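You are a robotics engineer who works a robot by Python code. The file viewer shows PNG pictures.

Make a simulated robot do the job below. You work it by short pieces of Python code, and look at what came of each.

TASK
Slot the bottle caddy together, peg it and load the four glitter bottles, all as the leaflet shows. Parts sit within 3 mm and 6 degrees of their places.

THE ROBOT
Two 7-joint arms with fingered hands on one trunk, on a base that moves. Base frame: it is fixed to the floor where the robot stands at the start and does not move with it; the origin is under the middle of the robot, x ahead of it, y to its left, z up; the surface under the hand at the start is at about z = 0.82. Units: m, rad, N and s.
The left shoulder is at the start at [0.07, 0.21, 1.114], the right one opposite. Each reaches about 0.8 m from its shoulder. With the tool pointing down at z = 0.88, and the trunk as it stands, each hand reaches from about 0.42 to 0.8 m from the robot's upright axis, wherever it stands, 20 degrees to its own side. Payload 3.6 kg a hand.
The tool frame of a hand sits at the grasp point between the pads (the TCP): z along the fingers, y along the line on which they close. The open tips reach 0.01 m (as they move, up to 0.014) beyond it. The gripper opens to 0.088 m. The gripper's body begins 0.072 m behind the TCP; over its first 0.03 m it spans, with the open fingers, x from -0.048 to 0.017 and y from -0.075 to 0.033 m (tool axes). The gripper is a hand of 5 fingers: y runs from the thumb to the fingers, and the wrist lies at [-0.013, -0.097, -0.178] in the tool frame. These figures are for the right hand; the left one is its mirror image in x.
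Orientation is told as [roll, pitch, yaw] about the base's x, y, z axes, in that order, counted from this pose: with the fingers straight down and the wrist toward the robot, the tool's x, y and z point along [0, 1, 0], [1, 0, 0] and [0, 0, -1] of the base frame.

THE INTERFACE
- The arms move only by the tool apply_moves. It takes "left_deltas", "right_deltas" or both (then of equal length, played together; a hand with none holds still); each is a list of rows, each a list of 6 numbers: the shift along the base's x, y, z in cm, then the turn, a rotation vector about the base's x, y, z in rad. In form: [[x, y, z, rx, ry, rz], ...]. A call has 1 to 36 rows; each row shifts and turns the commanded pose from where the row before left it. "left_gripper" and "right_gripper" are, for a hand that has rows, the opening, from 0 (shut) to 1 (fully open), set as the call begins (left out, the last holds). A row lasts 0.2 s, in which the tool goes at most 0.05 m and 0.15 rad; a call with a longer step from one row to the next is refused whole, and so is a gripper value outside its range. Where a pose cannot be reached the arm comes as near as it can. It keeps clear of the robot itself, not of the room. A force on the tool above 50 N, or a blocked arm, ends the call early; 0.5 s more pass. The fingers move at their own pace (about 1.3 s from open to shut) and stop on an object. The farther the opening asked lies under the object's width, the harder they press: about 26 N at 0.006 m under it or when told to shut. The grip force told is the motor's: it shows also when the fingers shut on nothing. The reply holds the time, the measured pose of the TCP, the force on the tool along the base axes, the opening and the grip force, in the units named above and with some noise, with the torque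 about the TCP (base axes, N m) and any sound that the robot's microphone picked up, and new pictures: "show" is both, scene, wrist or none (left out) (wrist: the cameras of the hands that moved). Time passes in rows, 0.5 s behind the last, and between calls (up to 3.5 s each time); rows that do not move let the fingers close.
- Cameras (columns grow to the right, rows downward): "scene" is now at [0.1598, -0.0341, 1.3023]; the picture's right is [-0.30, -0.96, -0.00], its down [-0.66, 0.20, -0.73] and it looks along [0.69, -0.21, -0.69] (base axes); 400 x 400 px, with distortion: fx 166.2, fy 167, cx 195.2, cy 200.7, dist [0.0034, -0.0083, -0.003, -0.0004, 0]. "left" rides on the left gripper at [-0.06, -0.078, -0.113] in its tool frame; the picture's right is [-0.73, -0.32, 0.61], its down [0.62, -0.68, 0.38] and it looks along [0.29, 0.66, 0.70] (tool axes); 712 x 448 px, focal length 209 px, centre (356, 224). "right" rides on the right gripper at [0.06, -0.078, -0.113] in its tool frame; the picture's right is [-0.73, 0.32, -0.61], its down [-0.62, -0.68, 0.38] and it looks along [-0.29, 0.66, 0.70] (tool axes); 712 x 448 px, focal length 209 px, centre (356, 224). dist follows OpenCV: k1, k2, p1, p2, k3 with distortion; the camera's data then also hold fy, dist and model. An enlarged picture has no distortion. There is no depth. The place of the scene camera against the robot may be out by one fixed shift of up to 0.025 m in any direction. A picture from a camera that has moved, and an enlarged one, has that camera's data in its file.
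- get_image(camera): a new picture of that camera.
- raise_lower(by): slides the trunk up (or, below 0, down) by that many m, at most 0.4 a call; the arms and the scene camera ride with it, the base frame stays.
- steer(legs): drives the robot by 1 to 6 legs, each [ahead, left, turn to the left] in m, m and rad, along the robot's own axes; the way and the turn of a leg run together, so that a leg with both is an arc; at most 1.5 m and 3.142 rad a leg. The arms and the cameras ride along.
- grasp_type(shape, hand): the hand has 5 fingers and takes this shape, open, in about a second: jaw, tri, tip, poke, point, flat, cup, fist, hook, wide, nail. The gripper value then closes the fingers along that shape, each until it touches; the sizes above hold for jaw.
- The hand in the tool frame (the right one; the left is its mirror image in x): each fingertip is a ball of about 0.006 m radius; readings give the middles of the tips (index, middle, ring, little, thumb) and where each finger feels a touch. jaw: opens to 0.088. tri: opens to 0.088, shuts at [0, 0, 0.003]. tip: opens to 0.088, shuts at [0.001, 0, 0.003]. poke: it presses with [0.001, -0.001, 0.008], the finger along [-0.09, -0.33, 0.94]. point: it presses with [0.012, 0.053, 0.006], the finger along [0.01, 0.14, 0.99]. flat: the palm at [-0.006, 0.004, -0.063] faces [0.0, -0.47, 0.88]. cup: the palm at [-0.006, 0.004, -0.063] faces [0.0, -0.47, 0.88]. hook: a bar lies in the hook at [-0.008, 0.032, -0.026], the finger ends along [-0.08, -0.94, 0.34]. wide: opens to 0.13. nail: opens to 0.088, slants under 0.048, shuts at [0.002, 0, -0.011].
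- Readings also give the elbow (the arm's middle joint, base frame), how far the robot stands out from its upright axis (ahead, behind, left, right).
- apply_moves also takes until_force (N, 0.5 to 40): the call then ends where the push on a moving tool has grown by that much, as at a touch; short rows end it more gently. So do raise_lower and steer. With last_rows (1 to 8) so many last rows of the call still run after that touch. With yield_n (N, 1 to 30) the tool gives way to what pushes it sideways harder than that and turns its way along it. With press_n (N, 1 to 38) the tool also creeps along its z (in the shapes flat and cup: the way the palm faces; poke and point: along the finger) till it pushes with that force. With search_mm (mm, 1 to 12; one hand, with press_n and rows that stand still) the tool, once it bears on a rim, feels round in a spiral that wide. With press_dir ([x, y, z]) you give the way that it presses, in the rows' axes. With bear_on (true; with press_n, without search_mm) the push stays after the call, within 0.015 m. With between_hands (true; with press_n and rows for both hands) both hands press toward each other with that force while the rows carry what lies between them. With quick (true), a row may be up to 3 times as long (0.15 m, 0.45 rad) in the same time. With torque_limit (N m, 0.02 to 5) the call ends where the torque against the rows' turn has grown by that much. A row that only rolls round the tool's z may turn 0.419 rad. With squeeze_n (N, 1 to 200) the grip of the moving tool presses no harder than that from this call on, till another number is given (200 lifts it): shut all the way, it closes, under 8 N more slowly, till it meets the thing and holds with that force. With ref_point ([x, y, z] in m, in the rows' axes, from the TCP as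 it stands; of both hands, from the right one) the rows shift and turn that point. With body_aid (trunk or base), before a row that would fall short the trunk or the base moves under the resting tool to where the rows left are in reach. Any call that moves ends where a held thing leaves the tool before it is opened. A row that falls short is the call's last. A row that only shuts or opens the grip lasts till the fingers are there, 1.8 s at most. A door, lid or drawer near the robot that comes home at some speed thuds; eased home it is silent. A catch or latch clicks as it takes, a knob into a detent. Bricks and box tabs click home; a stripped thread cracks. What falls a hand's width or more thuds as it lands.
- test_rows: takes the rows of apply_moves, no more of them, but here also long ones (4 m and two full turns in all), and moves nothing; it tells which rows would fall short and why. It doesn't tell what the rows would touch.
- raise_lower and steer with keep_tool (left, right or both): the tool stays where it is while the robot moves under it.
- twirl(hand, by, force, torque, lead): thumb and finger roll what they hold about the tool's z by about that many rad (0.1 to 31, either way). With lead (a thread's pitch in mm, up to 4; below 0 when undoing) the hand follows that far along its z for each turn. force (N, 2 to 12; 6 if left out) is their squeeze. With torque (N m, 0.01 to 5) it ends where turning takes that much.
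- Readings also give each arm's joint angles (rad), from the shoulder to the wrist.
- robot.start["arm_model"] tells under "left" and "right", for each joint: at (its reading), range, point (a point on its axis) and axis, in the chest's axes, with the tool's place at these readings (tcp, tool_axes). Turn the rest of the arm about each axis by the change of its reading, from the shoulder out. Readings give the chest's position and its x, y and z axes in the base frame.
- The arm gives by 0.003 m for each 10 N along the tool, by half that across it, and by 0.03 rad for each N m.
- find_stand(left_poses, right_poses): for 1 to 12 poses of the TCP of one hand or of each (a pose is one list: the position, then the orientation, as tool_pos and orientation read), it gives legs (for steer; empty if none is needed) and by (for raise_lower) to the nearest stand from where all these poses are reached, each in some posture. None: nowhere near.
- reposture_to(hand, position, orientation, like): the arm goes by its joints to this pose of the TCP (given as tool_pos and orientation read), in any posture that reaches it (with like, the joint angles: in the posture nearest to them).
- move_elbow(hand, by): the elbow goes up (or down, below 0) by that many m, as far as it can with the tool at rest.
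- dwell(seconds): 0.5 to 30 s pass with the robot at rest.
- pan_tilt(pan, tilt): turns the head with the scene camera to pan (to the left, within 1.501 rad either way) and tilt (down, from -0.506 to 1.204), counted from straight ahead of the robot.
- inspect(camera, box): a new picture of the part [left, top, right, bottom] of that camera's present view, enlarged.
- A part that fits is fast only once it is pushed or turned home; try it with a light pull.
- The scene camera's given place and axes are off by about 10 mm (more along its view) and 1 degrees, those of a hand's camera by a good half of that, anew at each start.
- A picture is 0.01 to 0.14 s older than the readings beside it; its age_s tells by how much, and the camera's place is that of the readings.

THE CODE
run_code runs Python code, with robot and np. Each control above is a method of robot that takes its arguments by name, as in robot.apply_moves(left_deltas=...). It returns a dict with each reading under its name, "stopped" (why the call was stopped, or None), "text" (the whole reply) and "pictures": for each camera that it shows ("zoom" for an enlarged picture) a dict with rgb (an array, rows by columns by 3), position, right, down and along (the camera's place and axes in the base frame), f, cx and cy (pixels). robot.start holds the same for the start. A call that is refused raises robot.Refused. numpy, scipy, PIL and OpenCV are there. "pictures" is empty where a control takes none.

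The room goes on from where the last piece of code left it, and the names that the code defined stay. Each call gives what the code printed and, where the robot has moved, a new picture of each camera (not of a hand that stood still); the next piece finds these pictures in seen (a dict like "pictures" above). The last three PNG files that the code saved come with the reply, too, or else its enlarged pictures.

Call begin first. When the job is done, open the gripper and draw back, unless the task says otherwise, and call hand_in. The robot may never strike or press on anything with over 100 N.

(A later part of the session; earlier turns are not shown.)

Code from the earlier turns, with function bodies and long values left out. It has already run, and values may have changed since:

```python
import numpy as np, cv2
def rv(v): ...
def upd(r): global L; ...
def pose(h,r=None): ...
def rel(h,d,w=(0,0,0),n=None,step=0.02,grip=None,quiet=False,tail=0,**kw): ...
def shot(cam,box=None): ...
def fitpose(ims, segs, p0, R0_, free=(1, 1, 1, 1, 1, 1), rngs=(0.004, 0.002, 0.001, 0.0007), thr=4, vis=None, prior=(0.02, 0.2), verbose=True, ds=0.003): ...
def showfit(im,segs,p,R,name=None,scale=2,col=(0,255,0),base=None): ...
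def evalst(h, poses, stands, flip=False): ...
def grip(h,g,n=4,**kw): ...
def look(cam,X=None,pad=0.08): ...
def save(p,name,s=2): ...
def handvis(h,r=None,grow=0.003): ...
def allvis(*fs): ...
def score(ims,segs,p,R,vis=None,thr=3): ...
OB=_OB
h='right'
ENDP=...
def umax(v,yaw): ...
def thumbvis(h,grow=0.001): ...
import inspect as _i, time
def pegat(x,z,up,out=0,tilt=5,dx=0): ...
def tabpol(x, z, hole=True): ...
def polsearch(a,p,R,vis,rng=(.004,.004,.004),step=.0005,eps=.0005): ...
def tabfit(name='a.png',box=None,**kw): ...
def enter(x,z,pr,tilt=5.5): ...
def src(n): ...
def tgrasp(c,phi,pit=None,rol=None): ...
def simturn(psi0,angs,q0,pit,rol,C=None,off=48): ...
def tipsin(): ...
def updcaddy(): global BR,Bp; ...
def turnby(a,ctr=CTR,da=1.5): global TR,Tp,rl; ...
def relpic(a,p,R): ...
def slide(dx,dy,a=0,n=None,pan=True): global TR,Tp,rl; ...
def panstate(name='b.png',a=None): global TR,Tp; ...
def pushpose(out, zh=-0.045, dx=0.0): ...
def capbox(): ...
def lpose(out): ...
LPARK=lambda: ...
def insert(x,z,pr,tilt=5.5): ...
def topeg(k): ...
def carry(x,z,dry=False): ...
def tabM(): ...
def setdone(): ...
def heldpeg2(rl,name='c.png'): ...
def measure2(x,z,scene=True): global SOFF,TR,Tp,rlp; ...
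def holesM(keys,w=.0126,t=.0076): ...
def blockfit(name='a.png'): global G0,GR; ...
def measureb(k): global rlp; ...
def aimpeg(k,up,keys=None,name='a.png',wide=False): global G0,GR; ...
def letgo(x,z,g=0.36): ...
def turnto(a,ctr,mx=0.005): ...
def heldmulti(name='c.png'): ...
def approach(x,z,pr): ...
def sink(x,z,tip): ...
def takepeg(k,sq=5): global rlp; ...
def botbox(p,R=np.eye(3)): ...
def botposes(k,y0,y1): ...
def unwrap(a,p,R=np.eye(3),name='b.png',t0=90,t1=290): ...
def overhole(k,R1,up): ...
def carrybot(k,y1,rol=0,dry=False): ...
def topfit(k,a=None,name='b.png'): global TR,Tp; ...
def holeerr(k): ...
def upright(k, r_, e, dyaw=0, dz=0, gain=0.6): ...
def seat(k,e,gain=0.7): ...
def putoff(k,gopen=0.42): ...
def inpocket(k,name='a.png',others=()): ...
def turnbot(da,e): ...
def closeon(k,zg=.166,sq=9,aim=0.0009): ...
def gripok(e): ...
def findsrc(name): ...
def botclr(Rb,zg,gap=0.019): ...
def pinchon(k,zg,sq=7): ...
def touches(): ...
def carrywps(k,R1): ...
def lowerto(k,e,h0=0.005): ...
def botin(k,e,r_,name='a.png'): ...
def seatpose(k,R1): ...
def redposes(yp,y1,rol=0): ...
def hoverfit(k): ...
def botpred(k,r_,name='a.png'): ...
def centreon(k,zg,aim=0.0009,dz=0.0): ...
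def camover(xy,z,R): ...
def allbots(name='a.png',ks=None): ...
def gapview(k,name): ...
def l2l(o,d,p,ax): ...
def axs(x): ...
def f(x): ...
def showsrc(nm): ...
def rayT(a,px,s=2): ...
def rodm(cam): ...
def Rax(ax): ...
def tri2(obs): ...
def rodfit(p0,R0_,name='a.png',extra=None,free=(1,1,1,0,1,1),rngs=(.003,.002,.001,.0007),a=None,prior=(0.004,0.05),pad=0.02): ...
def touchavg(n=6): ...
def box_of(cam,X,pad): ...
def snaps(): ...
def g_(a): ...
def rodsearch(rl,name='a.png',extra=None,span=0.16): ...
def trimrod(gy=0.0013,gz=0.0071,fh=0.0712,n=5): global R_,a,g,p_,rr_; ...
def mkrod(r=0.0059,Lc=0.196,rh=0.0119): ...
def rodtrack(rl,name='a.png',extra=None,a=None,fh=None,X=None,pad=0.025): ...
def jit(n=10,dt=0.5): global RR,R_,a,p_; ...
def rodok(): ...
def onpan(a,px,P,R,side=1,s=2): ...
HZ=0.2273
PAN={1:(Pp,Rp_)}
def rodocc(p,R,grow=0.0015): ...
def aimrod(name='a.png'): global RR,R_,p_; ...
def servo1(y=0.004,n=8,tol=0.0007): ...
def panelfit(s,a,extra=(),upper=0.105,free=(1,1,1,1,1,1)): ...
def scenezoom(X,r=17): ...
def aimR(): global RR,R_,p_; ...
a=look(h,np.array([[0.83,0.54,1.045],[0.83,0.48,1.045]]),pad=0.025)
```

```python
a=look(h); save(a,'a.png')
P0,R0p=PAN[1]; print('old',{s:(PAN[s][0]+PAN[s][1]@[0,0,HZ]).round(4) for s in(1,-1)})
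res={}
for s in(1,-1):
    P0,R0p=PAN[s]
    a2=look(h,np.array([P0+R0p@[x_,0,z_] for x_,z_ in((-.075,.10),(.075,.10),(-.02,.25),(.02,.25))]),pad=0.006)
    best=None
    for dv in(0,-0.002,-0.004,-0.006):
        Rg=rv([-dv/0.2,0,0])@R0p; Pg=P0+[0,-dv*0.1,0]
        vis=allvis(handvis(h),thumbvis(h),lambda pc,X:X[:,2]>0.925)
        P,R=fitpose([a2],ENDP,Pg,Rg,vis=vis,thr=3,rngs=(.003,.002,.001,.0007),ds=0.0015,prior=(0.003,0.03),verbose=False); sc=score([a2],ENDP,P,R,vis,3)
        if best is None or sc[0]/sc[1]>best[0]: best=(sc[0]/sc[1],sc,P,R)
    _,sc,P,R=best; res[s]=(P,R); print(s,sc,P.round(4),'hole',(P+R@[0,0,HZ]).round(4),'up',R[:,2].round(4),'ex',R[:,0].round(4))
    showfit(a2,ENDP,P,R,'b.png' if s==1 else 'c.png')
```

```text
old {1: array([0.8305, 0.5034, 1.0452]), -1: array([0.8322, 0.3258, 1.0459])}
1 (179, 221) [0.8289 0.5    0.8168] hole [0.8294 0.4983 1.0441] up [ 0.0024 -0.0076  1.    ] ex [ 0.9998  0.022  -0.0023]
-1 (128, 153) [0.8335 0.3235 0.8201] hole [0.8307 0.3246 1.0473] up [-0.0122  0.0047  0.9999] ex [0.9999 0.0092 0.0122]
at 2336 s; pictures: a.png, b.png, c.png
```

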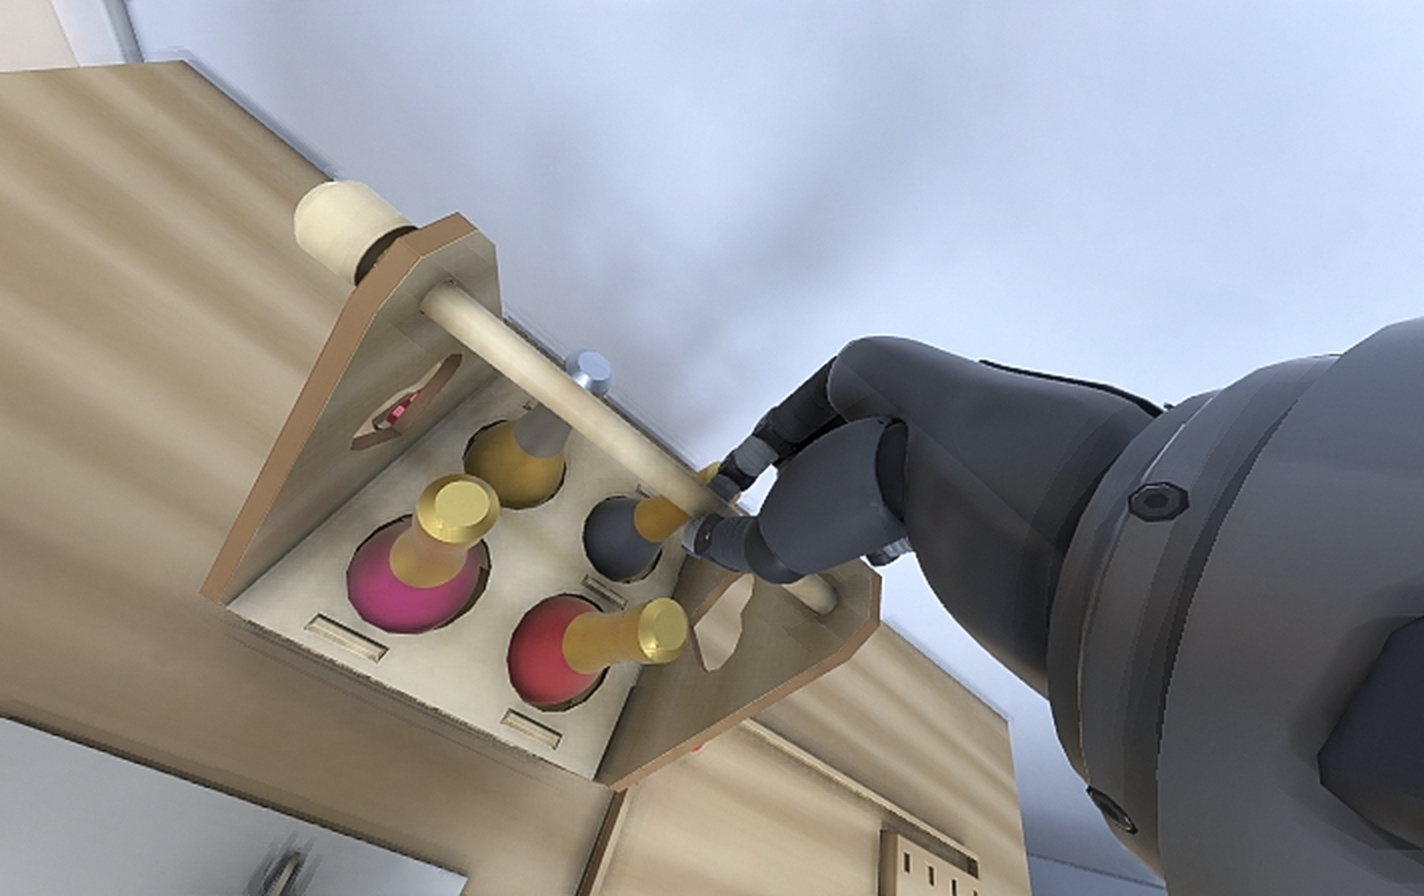

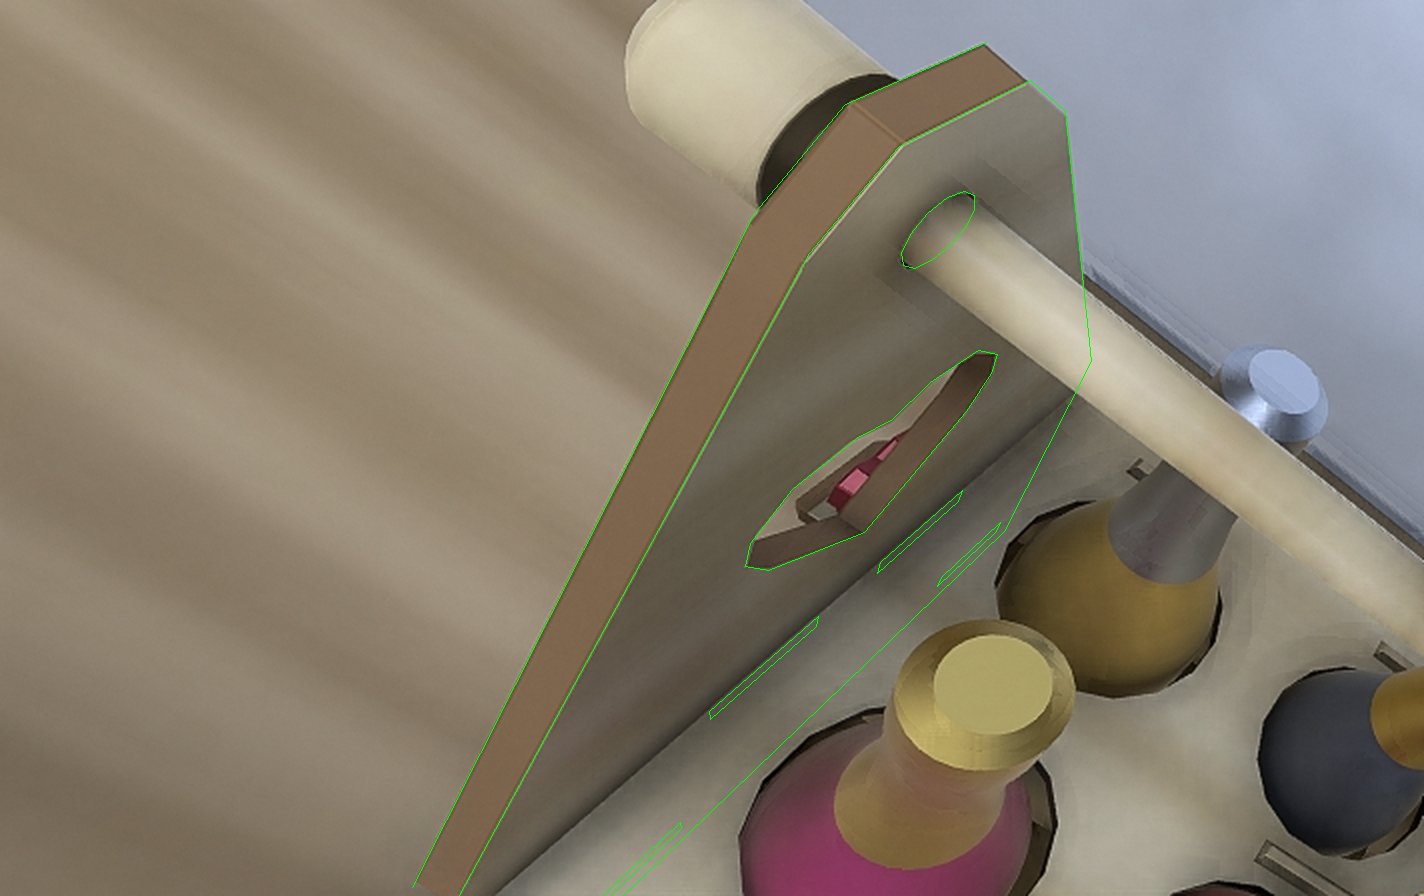

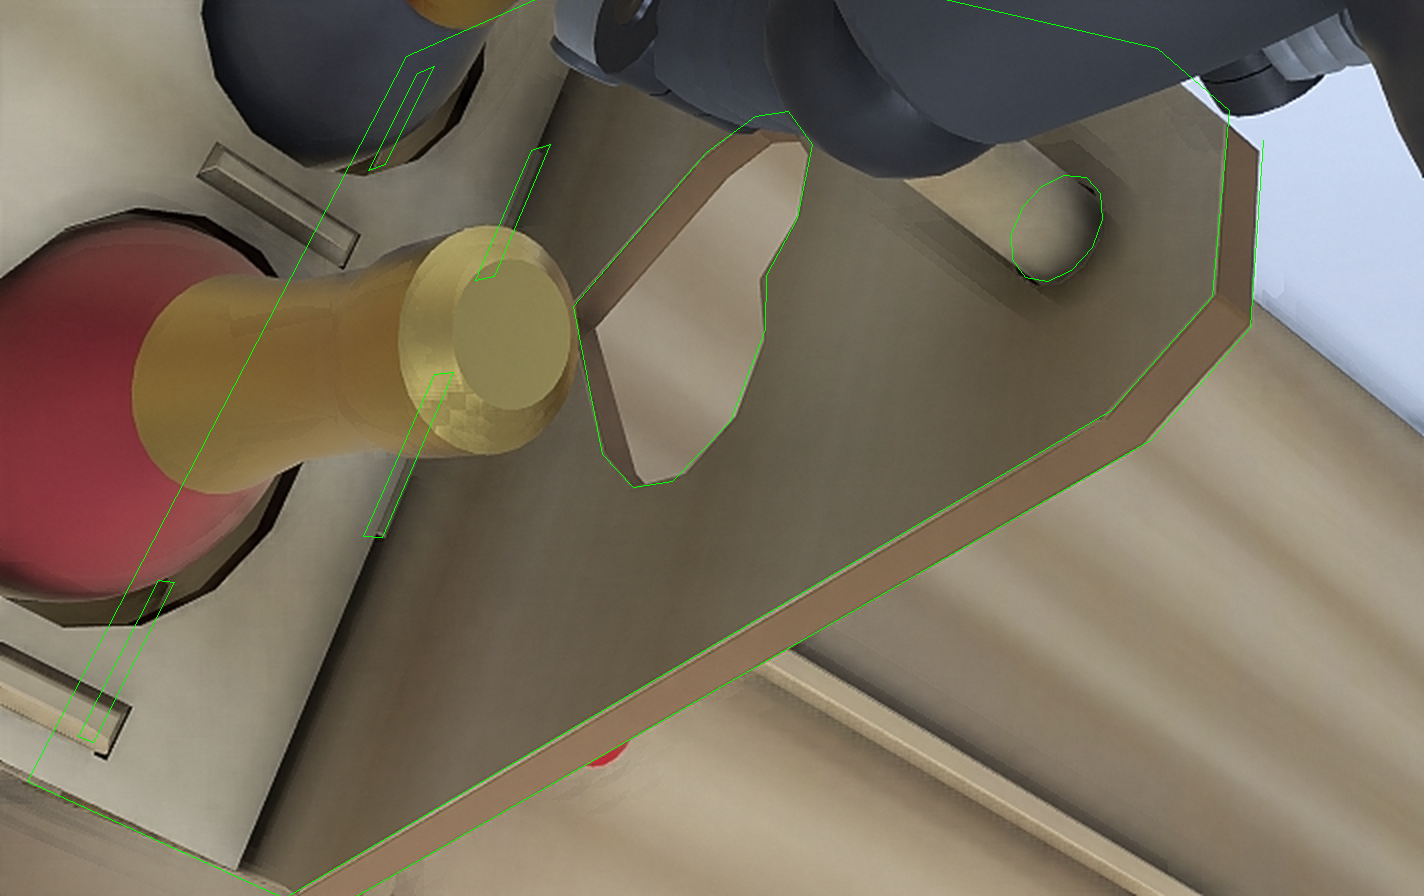

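```python
r=rel(h,[0.0001,-0.007,0.0],n=7,tail=3,until_force=1.5); print(touches())
save(scenezoom(np.array([0.83,0.42,1.0]),r=36),'c.png')
save(scenezoom(np.array([0.83,0.505,1.045]),r=12),'b.png')
```

```text
t=2338.5 stop=None baseT=(0.155,0.495,20.5) chest_z=1.3861
 right: p=[0.8311 0.3775 1.0489] ypr=[ 0.8 -0.2  0.1] F=[ 0.8  1.2 -0.1] M=[ 0.05 -0.02 -0.05] gap=0.0072 gf=6.6 el=[0.544 0.157 1.33 ] q=[ 1.28  1.   -1.66  1.55  0.76 -0.92  1.25]
  | left_mean force: [-0.07, 0.13, -0.14]
  | right_mean force: [1.05, 0.43, -0.01]
  | right_touch: [[0.001, 0.006, 0.0022], -, -, -, [0.0015, -0.006, 0.0019]]
  | stops so far: 1
[[0.001, 0.006, 0.0022], None, None, None, [0.0015, -0.006, 0.0019]]
at 2339 s; pictures: scene, right, c.png, b.png
```

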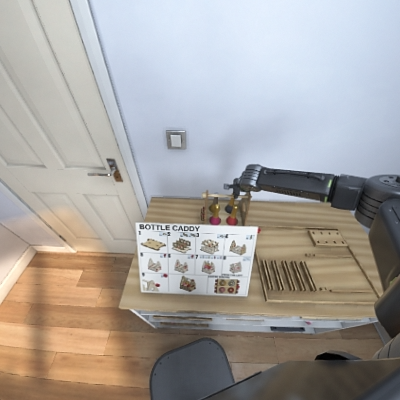

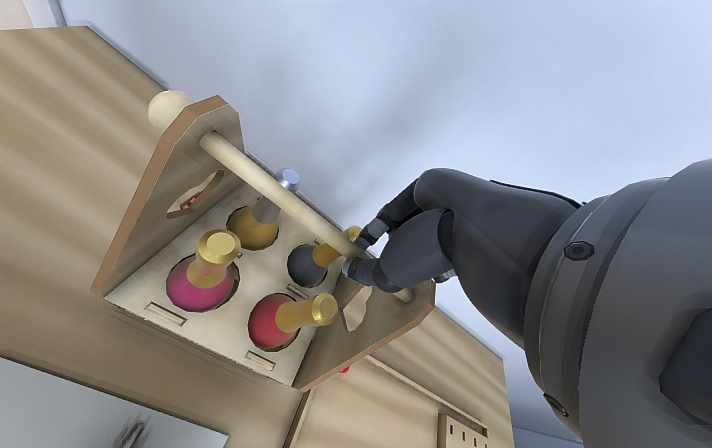

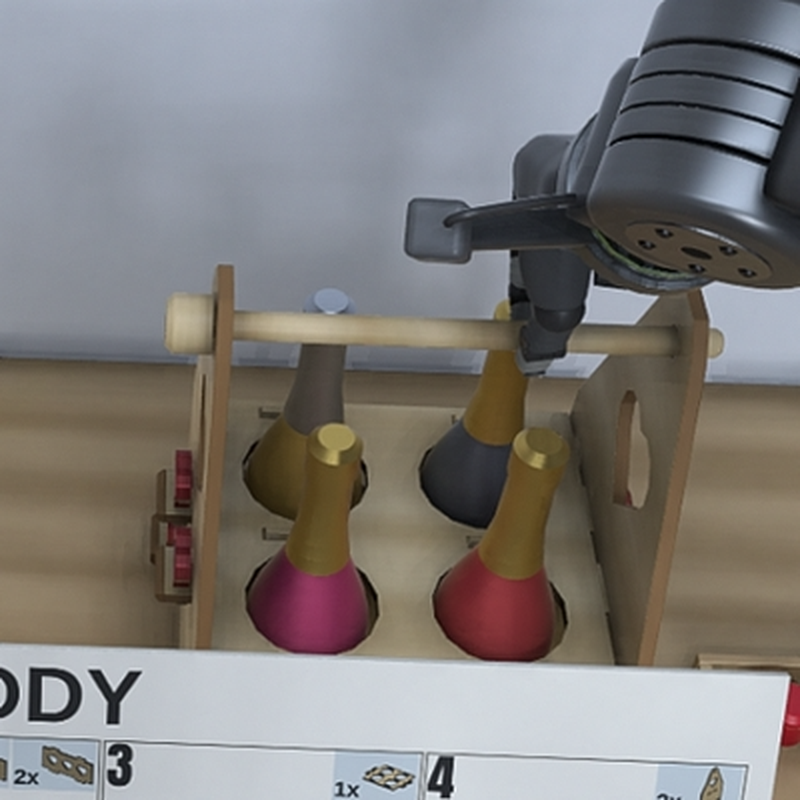

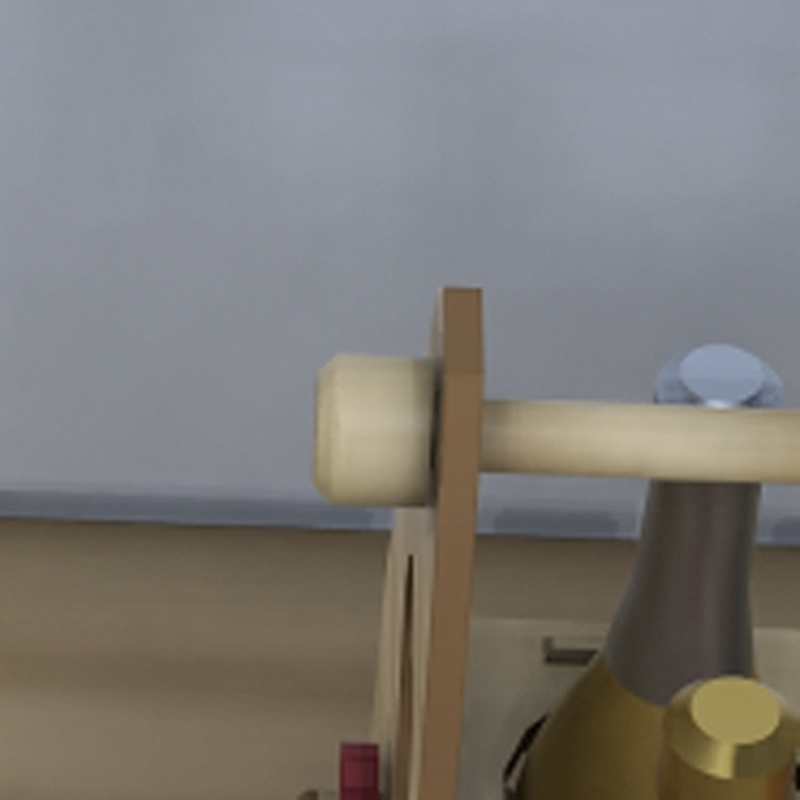

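```python
r=rel(h,[0.0005,-0.0012,0.0],n=2,tail=3,until_force=1.5); print(touches())
r=grip(h,0.25,n=5)
r=rel(h,[0,0,0.03],n=6,tail=1,until_force=2)
r=rel(h,[0,0,0.04],n=4,tail=1)
save(scenezoom(np.array([0.83,0.42,1.0]),r=36),'c.png')
save(scenezoom(np.array([0.83,0.505,1.045]),r=12),'b.png')
save(scenezoom(np.array([0.83,0.32,1.045]),r=12),'a.png')
```

```text
t=2339.7 stop=None baseT=(0.155,0.495,20.5) chest_z=1.3861
 right: p=[0.8322 0.3761 1.0493] ypr=[ 0.8 -0.2  0.1] F=[-0.4  0.8  0.2] M=[ 0.04 -0.01  0.  ] gap=0.0072 gf=6.9 el=[0.544 0.157 1.33 ] q=[ 1.28  1.   -1.66  1.54  0.76 -0.91  1.24]
  | left_mean force: [-0.15, 0.34, -0.11]
  | right_mean force: [0.45, -0.12, 0.15]
  | right_touch: [[0.0017, 0.0056, 0.0023], -, -, -, [0.0006, -0.0059, 0.0012]]
  | stops so far: 1
[[0.0017, 0.0056, 0.0023], None, None, None, [0.0006, -0.0059, 0.0012]]
t=2341.9 stop=None baseT=(0.155,0.495,20.5) chest_z=1.3861
 right: p=[0.832  0.3759 1.0495] ypr=[ 0.8 -0.2  0.1] F=[-0.4 -0.3 -0.4] M=[-0.03 -0.01  0.  ] gap=0.0227 gf=0.0 el=[0.544 0.157 1.33 ] q=[ 1.28  1.   -1.66  1.54  0.76 -0.91  1.24]
  | left_mean force: [-0.19, 0.18, -0.11]
  | right_mean force: [0.06, 0.18, -0.33]
  | stops so far: 1
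t=2344.0 stop=None baseT=(0.155,0.495,20.5) chest_z=1.3861
 right: p=[0.8307 0.3755 1.0795] ypr=[ 0.8 -0.2  0.1] F=[-0.5  0.7  0.4] M=[-0.01 -0.    0.01] gap=0.0227 gf=0.0 el=[0.542 0.155 1.34 ] q=[ 1.32  1.03 -1.63  1.59  0.81 -0.97  1.2 ]
  | stops so far: 1
t=2345.2 stop=None baseT=(0.155,0.495,20.5) chest_z=1.3907
 right: p=[0.8317 0.3764 1.1184] ypr=[ 0.8 -0.2  0.1] F=[ 1.   0.3 -0.3] M=[-0.    0.01  0.  ] gap=0.0227 gf=0.1 el=[0.542 0.145 1.358] q=[ 1.39  1.06 -1.62  1.64  0.87 -1.04  1.16]
  | stops so far: 1
at 2345 s; pictures: scene, right, c.png, b.png, a.png
```

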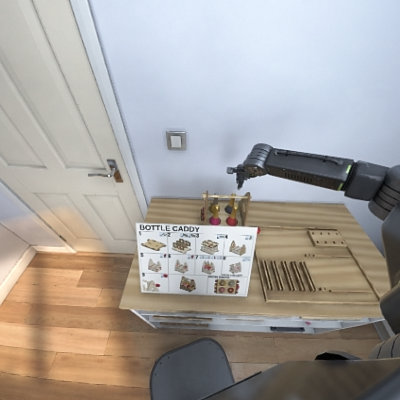

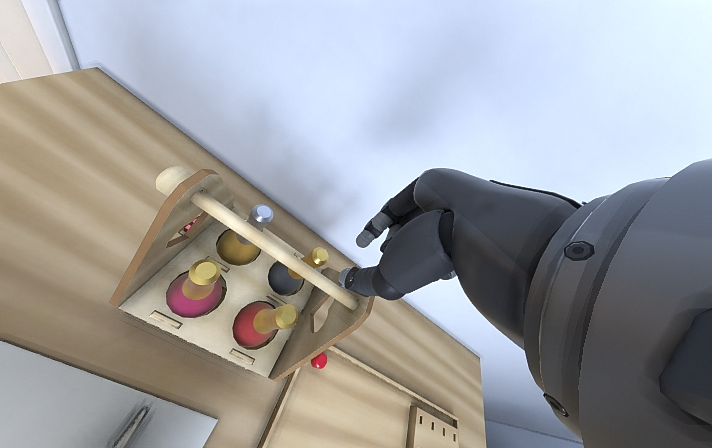

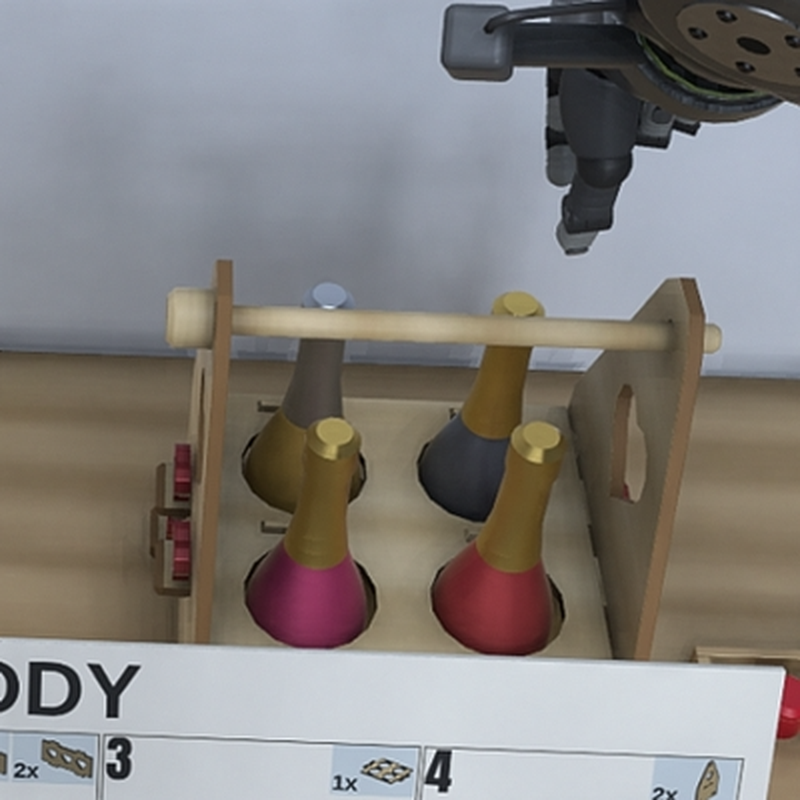

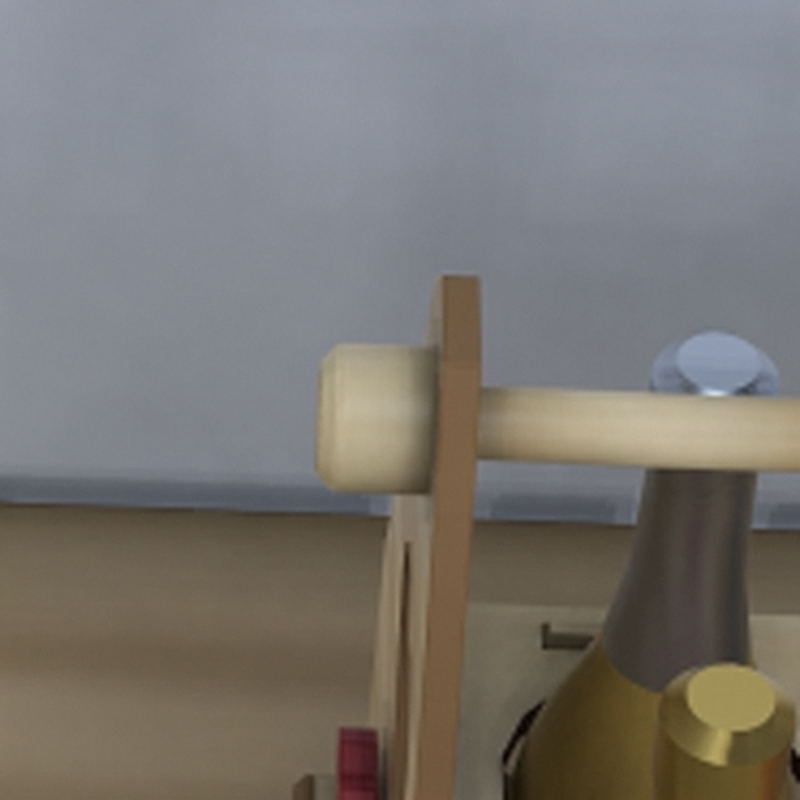

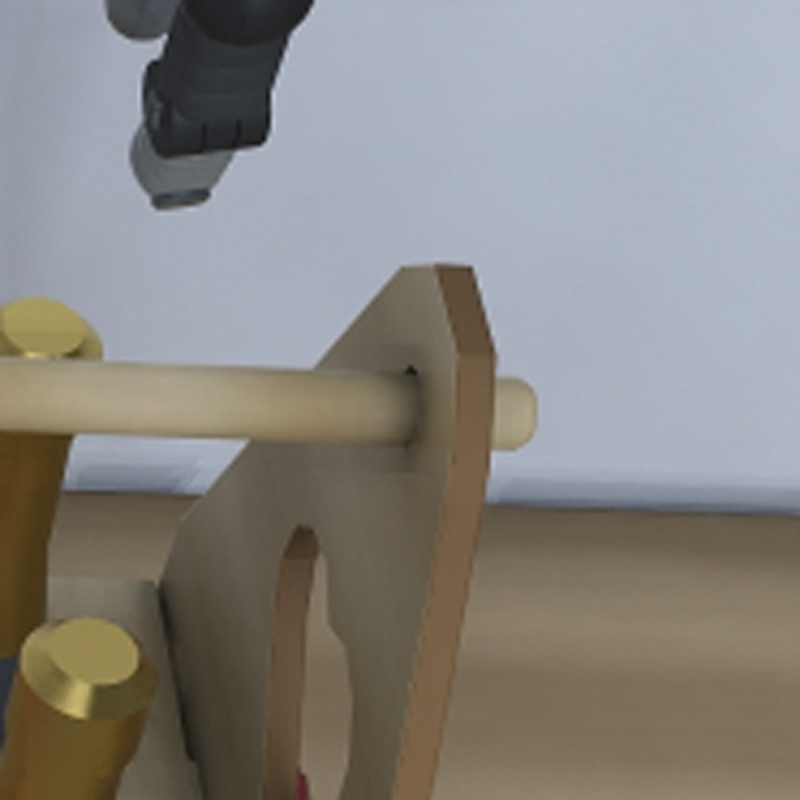

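```python
pc=shot('scene')
save(shot('scene',[138,272,178,298]),'a.png')
save(shot('scene',[172,272,212,298]),'b.png')
a=look(h,np.array([[0.807,0.223,0.835]]),pad=0.025); save(a,'c.png')
for n in ['beststand','evalst','ride','check','hclear','aclear','sethold','LPARK','umax','mv','ik','updcaddy']:
    try: showsrc(n)
    except Exception as e: print(n,e)
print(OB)
```

```text
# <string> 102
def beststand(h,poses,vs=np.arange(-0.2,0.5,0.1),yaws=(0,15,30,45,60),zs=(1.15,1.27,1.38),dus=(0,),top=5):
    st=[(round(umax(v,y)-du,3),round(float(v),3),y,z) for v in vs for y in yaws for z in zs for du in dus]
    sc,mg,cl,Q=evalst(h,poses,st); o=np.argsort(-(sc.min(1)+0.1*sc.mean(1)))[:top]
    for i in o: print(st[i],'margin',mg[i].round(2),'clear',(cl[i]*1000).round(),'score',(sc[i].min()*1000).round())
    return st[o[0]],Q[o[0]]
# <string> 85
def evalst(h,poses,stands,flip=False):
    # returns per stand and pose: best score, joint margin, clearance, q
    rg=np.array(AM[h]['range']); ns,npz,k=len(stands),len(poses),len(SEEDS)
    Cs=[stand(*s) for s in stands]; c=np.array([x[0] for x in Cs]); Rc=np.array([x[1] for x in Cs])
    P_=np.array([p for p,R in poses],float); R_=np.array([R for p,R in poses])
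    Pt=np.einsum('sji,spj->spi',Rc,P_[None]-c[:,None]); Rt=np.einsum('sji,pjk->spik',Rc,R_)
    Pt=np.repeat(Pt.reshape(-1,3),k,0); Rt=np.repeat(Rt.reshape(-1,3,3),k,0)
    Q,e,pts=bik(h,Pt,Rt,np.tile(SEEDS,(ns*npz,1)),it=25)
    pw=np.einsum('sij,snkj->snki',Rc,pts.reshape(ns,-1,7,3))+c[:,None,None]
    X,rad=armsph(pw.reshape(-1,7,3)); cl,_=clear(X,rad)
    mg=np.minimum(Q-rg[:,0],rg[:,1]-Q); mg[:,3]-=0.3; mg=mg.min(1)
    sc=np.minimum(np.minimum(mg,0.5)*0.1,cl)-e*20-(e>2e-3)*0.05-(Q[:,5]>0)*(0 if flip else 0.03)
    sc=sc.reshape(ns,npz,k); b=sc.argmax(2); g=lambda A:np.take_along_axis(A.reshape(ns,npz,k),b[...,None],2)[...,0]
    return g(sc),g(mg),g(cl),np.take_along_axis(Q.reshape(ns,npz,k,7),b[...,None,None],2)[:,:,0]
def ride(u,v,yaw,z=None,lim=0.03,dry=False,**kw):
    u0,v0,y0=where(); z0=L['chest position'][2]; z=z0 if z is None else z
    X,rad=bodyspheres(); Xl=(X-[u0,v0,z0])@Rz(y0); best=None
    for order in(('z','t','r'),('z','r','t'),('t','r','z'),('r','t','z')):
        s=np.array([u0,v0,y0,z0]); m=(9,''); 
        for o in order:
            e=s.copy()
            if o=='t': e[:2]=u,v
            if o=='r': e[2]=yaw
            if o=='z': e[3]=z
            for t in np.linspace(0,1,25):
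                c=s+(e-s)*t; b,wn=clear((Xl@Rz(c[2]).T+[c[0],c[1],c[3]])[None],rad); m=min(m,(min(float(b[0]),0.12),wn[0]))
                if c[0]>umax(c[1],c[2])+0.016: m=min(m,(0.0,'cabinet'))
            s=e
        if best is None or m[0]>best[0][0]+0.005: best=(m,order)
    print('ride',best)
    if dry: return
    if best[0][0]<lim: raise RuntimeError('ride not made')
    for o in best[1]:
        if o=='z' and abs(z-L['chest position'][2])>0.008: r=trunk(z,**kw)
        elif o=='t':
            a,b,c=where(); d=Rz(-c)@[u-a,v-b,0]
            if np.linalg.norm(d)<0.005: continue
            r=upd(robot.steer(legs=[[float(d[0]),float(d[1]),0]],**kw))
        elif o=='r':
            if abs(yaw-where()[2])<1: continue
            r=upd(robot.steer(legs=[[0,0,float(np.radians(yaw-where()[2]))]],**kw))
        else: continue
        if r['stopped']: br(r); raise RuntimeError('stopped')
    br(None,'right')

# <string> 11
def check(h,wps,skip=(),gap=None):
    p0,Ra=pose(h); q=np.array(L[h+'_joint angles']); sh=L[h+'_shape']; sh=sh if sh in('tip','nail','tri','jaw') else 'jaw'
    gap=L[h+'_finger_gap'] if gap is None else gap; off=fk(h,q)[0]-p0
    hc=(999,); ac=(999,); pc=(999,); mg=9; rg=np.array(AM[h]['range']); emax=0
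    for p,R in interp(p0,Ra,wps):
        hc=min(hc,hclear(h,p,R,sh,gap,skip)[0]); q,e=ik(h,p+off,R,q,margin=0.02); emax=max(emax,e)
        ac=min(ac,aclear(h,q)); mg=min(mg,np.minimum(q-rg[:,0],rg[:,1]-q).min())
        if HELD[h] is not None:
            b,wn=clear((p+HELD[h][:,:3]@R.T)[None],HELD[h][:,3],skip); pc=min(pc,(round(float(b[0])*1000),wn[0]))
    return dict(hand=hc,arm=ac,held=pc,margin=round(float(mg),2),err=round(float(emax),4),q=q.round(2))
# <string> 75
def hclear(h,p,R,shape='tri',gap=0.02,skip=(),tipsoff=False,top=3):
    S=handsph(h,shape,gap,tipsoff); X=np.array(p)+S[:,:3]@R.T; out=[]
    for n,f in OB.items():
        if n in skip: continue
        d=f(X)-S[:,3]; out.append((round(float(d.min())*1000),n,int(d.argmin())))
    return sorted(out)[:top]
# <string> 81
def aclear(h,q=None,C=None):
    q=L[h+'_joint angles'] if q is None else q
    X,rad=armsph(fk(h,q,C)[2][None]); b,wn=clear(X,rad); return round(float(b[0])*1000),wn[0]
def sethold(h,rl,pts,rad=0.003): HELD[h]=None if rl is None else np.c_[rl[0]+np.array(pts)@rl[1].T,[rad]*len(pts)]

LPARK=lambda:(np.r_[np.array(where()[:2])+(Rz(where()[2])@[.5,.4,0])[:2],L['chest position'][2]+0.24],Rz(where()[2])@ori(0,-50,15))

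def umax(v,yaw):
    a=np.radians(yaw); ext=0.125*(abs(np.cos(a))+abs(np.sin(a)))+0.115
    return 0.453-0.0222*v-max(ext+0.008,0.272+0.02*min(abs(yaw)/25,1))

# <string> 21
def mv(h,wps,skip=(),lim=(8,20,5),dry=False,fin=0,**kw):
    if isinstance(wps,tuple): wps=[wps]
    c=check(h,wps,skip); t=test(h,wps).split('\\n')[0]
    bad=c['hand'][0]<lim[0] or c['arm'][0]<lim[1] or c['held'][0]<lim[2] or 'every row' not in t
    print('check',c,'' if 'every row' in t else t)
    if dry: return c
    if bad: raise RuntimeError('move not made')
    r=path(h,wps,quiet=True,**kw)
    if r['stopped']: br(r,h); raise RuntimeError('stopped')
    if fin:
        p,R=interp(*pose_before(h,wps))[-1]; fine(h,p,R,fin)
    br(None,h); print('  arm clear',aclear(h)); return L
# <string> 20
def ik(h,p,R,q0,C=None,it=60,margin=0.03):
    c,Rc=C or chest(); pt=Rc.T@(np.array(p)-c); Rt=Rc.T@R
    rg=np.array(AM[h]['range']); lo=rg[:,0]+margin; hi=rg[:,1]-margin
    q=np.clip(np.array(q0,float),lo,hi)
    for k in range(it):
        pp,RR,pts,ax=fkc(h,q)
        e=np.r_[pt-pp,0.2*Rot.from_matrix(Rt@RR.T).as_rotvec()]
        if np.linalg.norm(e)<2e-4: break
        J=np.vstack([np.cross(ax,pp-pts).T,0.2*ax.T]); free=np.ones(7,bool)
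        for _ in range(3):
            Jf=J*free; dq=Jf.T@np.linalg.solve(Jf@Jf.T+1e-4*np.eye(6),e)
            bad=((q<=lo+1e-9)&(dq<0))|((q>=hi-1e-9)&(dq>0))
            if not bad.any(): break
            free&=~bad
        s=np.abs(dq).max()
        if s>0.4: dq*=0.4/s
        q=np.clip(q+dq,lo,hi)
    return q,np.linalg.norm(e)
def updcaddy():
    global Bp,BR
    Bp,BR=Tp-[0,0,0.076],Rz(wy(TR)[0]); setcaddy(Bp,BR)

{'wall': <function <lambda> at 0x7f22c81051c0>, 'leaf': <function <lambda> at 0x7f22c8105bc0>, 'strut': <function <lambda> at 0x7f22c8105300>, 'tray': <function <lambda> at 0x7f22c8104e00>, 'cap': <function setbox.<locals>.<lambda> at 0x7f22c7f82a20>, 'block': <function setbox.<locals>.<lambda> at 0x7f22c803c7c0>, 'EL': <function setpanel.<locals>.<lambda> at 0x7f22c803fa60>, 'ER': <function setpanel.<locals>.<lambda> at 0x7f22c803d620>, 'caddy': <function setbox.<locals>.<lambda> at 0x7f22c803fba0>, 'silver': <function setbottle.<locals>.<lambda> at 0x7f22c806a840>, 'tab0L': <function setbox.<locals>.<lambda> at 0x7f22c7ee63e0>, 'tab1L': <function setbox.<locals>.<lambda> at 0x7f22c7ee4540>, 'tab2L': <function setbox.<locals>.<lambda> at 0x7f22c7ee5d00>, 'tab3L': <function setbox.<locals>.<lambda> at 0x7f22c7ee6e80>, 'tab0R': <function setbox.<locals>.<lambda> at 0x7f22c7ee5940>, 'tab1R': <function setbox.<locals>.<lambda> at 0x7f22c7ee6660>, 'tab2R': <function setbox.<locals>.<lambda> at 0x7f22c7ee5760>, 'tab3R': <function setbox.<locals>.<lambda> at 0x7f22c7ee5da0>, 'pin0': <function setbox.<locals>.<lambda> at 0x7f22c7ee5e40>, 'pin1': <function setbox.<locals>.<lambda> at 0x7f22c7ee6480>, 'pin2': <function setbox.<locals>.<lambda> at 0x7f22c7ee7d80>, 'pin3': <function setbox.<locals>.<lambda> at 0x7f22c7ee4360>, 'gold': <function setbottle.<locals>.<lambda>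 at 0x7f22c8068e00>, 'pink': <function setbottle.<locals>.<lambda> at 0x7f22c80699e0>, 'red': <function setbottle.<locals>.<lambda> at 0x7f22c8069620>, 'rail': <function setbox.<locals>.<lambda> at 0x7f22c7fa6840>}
at 2345 s; pictures: a.png, b.png, c.png
```

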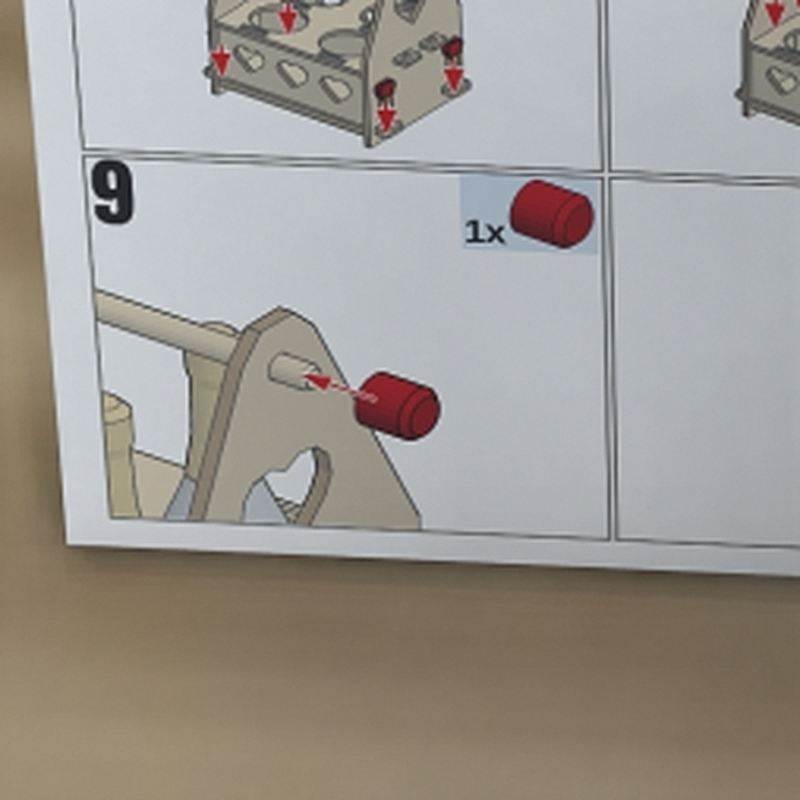

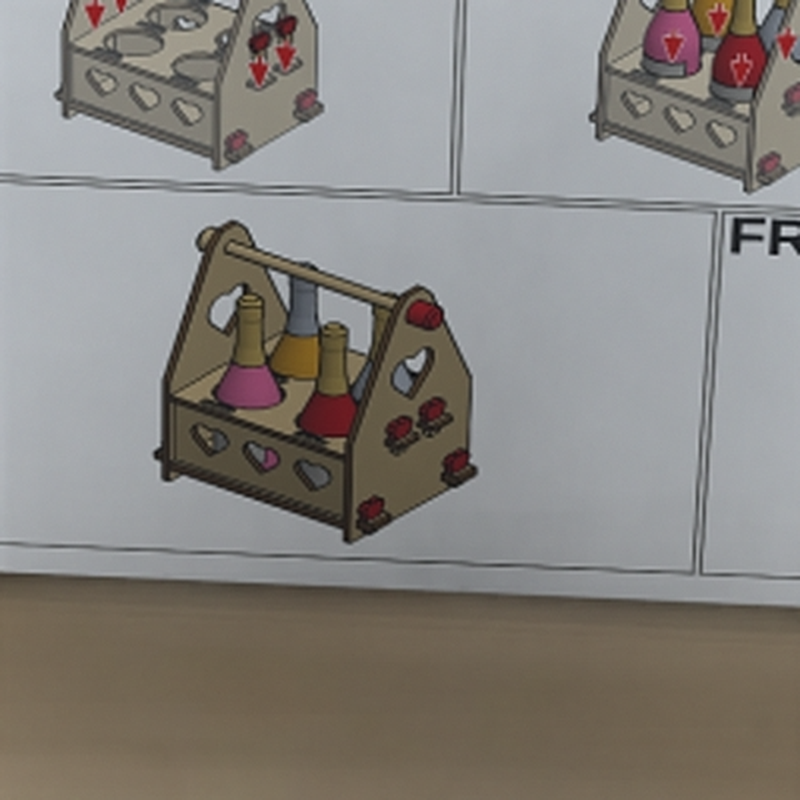

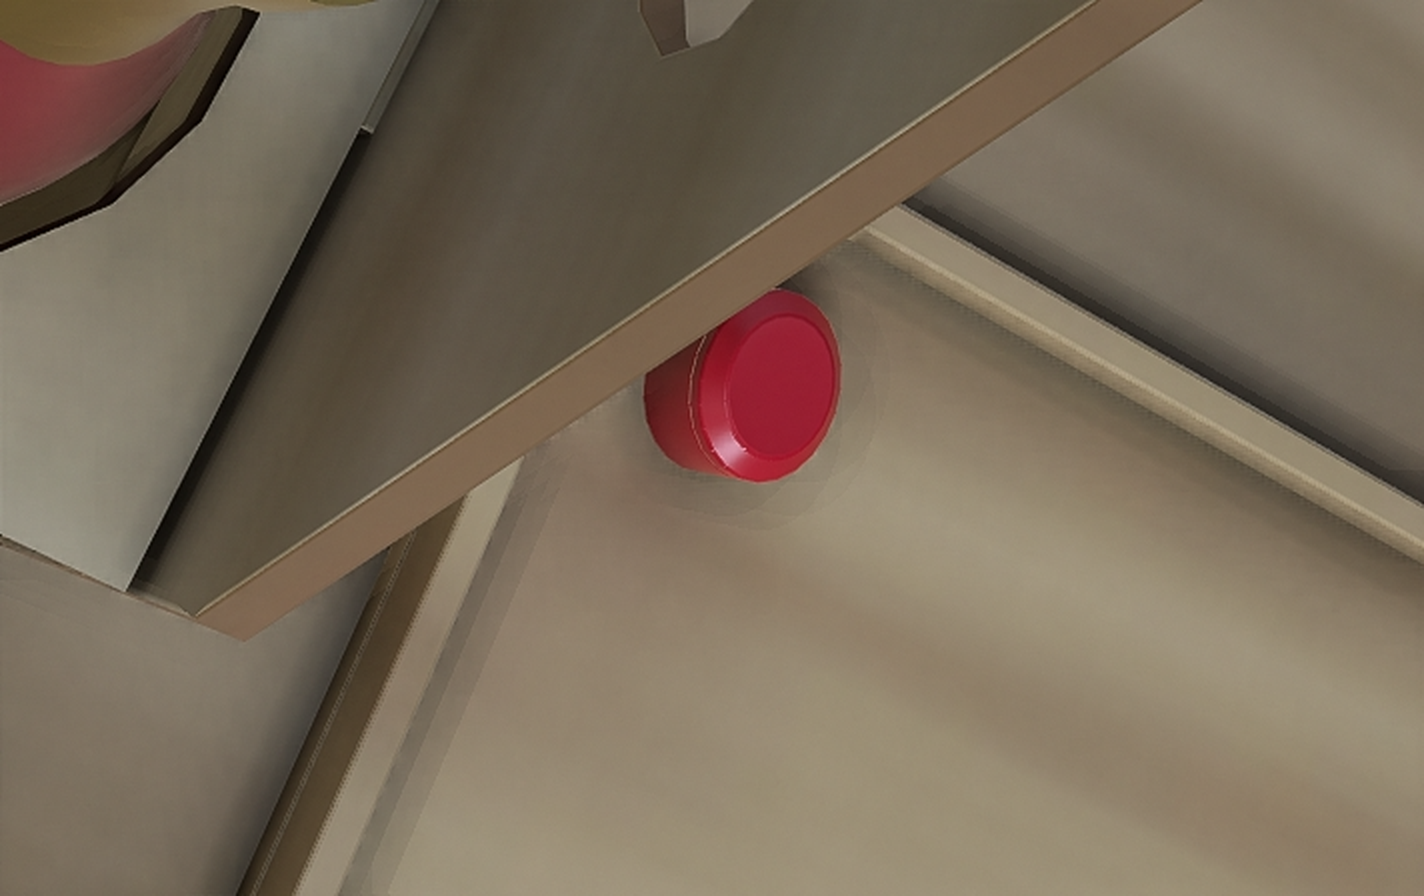

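```python
showsrc('setbox'); showsrc('handsph'); showsrc('stand')
print(L['left_shape'],pose('left'),L['left_joint angles'])
Hr=np.array([0.8322,0.305,1.047]); Hl=np.array([0.8295,0.520,1.046])
def RRt(phi): # right tool: z=+v ; phi=0: y=+u,x=+z ; phi>0: wrist goes up
    return rv([0,np.radians(phi),0])@np.array([[0,0,1],[1,0,0],[0,1,0]],float).T
print(RRt(30).round(2), RRt(30)@[-.013,-.097,-.178])
st=[(round(umax(v,y),3),round(float(v),3),y,z) for v in(0.15,0.22,0.29,0.36,0.43) for y in(-10,0,10,20) for z in(1.2,1.3,1.39)]
phis=(-20,0,20,40,60)
t0=time.time() if 'time' in globals() else None
scR,mgR,clR,QR=evalst('right',[(Hr,RRt(p)) for p in phis],st)
for i,s in enumerate(st):
    if scR[i].max()>0.02: print(s,(scR[i]*1000).round())
```

```text
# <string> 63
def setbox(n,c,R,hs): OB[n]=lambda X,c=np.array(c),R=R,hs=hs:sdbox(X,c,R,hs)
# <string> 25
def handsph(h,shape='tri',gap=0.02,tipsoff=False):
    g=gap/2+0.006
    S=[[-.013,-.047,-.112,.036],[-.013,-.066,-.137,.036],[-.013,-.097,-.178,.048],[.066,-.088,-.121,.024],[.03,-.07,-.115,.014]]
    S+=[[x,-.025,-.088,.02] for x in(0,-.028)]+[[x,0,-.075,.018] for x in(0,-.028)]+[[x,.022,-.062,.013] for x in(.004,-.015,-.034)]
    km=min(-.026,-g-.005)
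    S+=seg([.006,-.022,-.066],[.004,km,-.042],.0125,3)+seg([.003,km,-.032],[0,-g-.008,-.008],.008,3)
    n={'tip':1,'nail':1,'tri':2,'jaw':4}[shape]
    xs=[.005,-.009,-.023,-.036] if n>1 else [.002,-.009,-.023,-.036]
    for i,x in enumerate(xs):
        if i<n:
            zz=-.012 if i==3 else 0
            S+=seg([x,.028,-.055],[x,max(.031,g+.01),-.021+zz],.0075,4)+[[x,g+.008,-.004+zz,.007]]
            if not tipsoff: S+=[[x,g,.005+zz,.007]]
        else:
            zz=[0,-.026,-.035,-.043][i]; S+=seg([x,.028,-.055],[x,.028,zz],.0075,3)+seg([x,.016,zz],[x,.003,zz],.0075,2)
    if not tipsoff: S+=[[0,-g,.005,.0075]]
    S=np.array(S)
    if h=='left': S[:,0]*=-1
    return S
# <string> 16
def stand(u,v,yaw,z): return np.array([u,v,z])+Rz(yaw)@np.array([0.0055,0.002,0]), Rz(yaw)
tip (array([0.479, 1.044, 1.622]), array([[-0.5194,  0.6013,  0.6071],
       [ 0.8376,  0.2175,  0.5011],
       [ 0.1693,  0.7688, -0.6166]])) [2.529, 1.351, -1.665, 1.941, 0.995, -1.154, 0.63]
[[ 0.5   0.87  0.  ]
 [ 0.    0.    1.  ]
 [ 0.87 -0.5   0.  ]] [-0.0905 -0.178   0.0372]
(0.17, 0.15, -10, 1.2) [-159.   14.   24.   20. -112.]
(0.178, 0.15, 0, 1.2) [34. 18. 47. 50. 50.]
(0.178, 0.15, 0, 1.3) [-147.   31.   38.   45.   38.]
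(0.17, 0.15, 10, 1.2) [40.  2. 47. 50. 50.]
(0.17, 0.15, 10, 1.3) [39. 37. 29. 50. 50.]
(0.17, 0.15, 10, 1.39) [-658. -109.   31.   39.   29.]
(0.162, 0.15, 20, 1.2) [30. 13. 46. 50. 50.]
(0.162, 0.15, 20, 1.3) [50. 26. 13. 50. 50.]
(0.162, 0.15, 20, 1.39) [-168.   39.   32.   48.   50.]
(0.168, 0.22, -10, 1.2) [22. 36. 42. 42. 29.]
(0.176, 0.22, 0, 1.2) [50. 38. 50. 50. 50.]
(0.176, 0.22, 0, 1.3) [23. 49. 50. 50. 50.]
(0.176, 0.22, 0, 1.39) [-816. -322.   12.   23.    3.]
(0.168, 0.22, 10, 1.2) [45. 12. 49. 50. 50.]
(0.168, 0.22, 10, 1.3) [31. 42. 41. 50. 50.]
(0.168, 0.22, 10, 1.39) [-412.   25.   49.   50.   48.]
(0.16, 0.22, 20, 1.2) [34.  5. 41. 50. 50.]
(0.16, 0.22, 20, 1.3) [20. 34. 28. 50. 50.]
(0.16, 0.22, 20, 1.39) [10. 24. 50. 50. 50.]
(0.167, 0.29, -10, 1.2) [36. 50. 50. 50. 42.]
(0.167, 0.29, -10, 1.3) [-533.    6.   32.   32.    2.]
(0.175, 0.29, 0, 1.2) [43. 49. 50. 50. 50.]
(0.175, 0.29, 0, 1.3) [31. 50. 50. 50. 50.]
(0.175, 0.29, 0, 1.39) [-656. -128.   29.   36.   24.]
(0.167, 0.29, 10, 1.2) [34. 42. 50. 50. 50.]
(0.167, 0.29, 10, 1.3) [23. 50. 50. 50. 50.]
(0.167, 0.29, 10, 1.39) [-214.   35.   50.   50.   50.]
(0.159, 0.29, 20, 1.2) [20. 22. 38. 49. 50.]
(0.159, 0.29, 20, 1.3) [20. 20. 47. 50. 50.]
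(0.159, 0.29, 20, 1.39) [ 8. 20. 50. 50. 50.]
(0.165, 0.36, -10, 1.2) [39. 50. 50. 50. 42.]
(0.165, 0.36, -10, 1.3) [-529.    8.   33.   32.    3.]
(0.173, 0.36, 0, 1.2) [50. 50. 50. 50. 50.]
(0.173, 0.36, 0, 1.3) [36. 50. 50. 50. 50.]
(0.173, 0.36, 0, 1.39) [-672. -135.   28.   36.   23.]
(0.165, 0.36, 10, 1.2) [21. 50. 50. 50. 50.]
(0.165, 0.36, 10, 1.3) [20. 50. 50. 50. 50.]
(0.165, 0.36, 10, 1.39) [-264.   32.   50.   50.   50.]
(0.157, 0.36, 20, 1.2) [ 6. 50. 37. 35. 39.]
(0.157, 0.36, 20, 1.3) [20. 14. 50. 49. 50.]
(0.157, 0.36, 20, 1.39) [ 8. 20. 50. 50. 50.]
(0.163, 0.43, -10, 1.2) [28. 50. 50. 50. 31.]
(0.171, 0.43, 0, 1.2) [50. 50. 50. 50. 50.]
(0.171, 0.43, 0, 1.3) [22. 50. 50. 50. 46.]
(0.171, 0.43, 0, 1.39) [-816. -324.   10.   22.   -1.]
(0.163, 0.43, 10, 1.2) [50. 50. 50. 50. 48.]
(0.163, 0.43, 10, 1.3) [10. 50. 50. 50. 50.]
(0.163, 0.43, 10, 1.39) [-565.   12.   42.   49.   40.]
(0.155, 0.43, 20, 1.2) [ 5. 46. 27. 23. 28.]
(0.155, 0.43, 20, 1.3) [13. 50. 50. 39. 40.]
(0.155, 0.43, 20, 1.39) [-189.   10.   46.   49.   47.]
at 2345 s; pictures: none, as the robot has not moved
```

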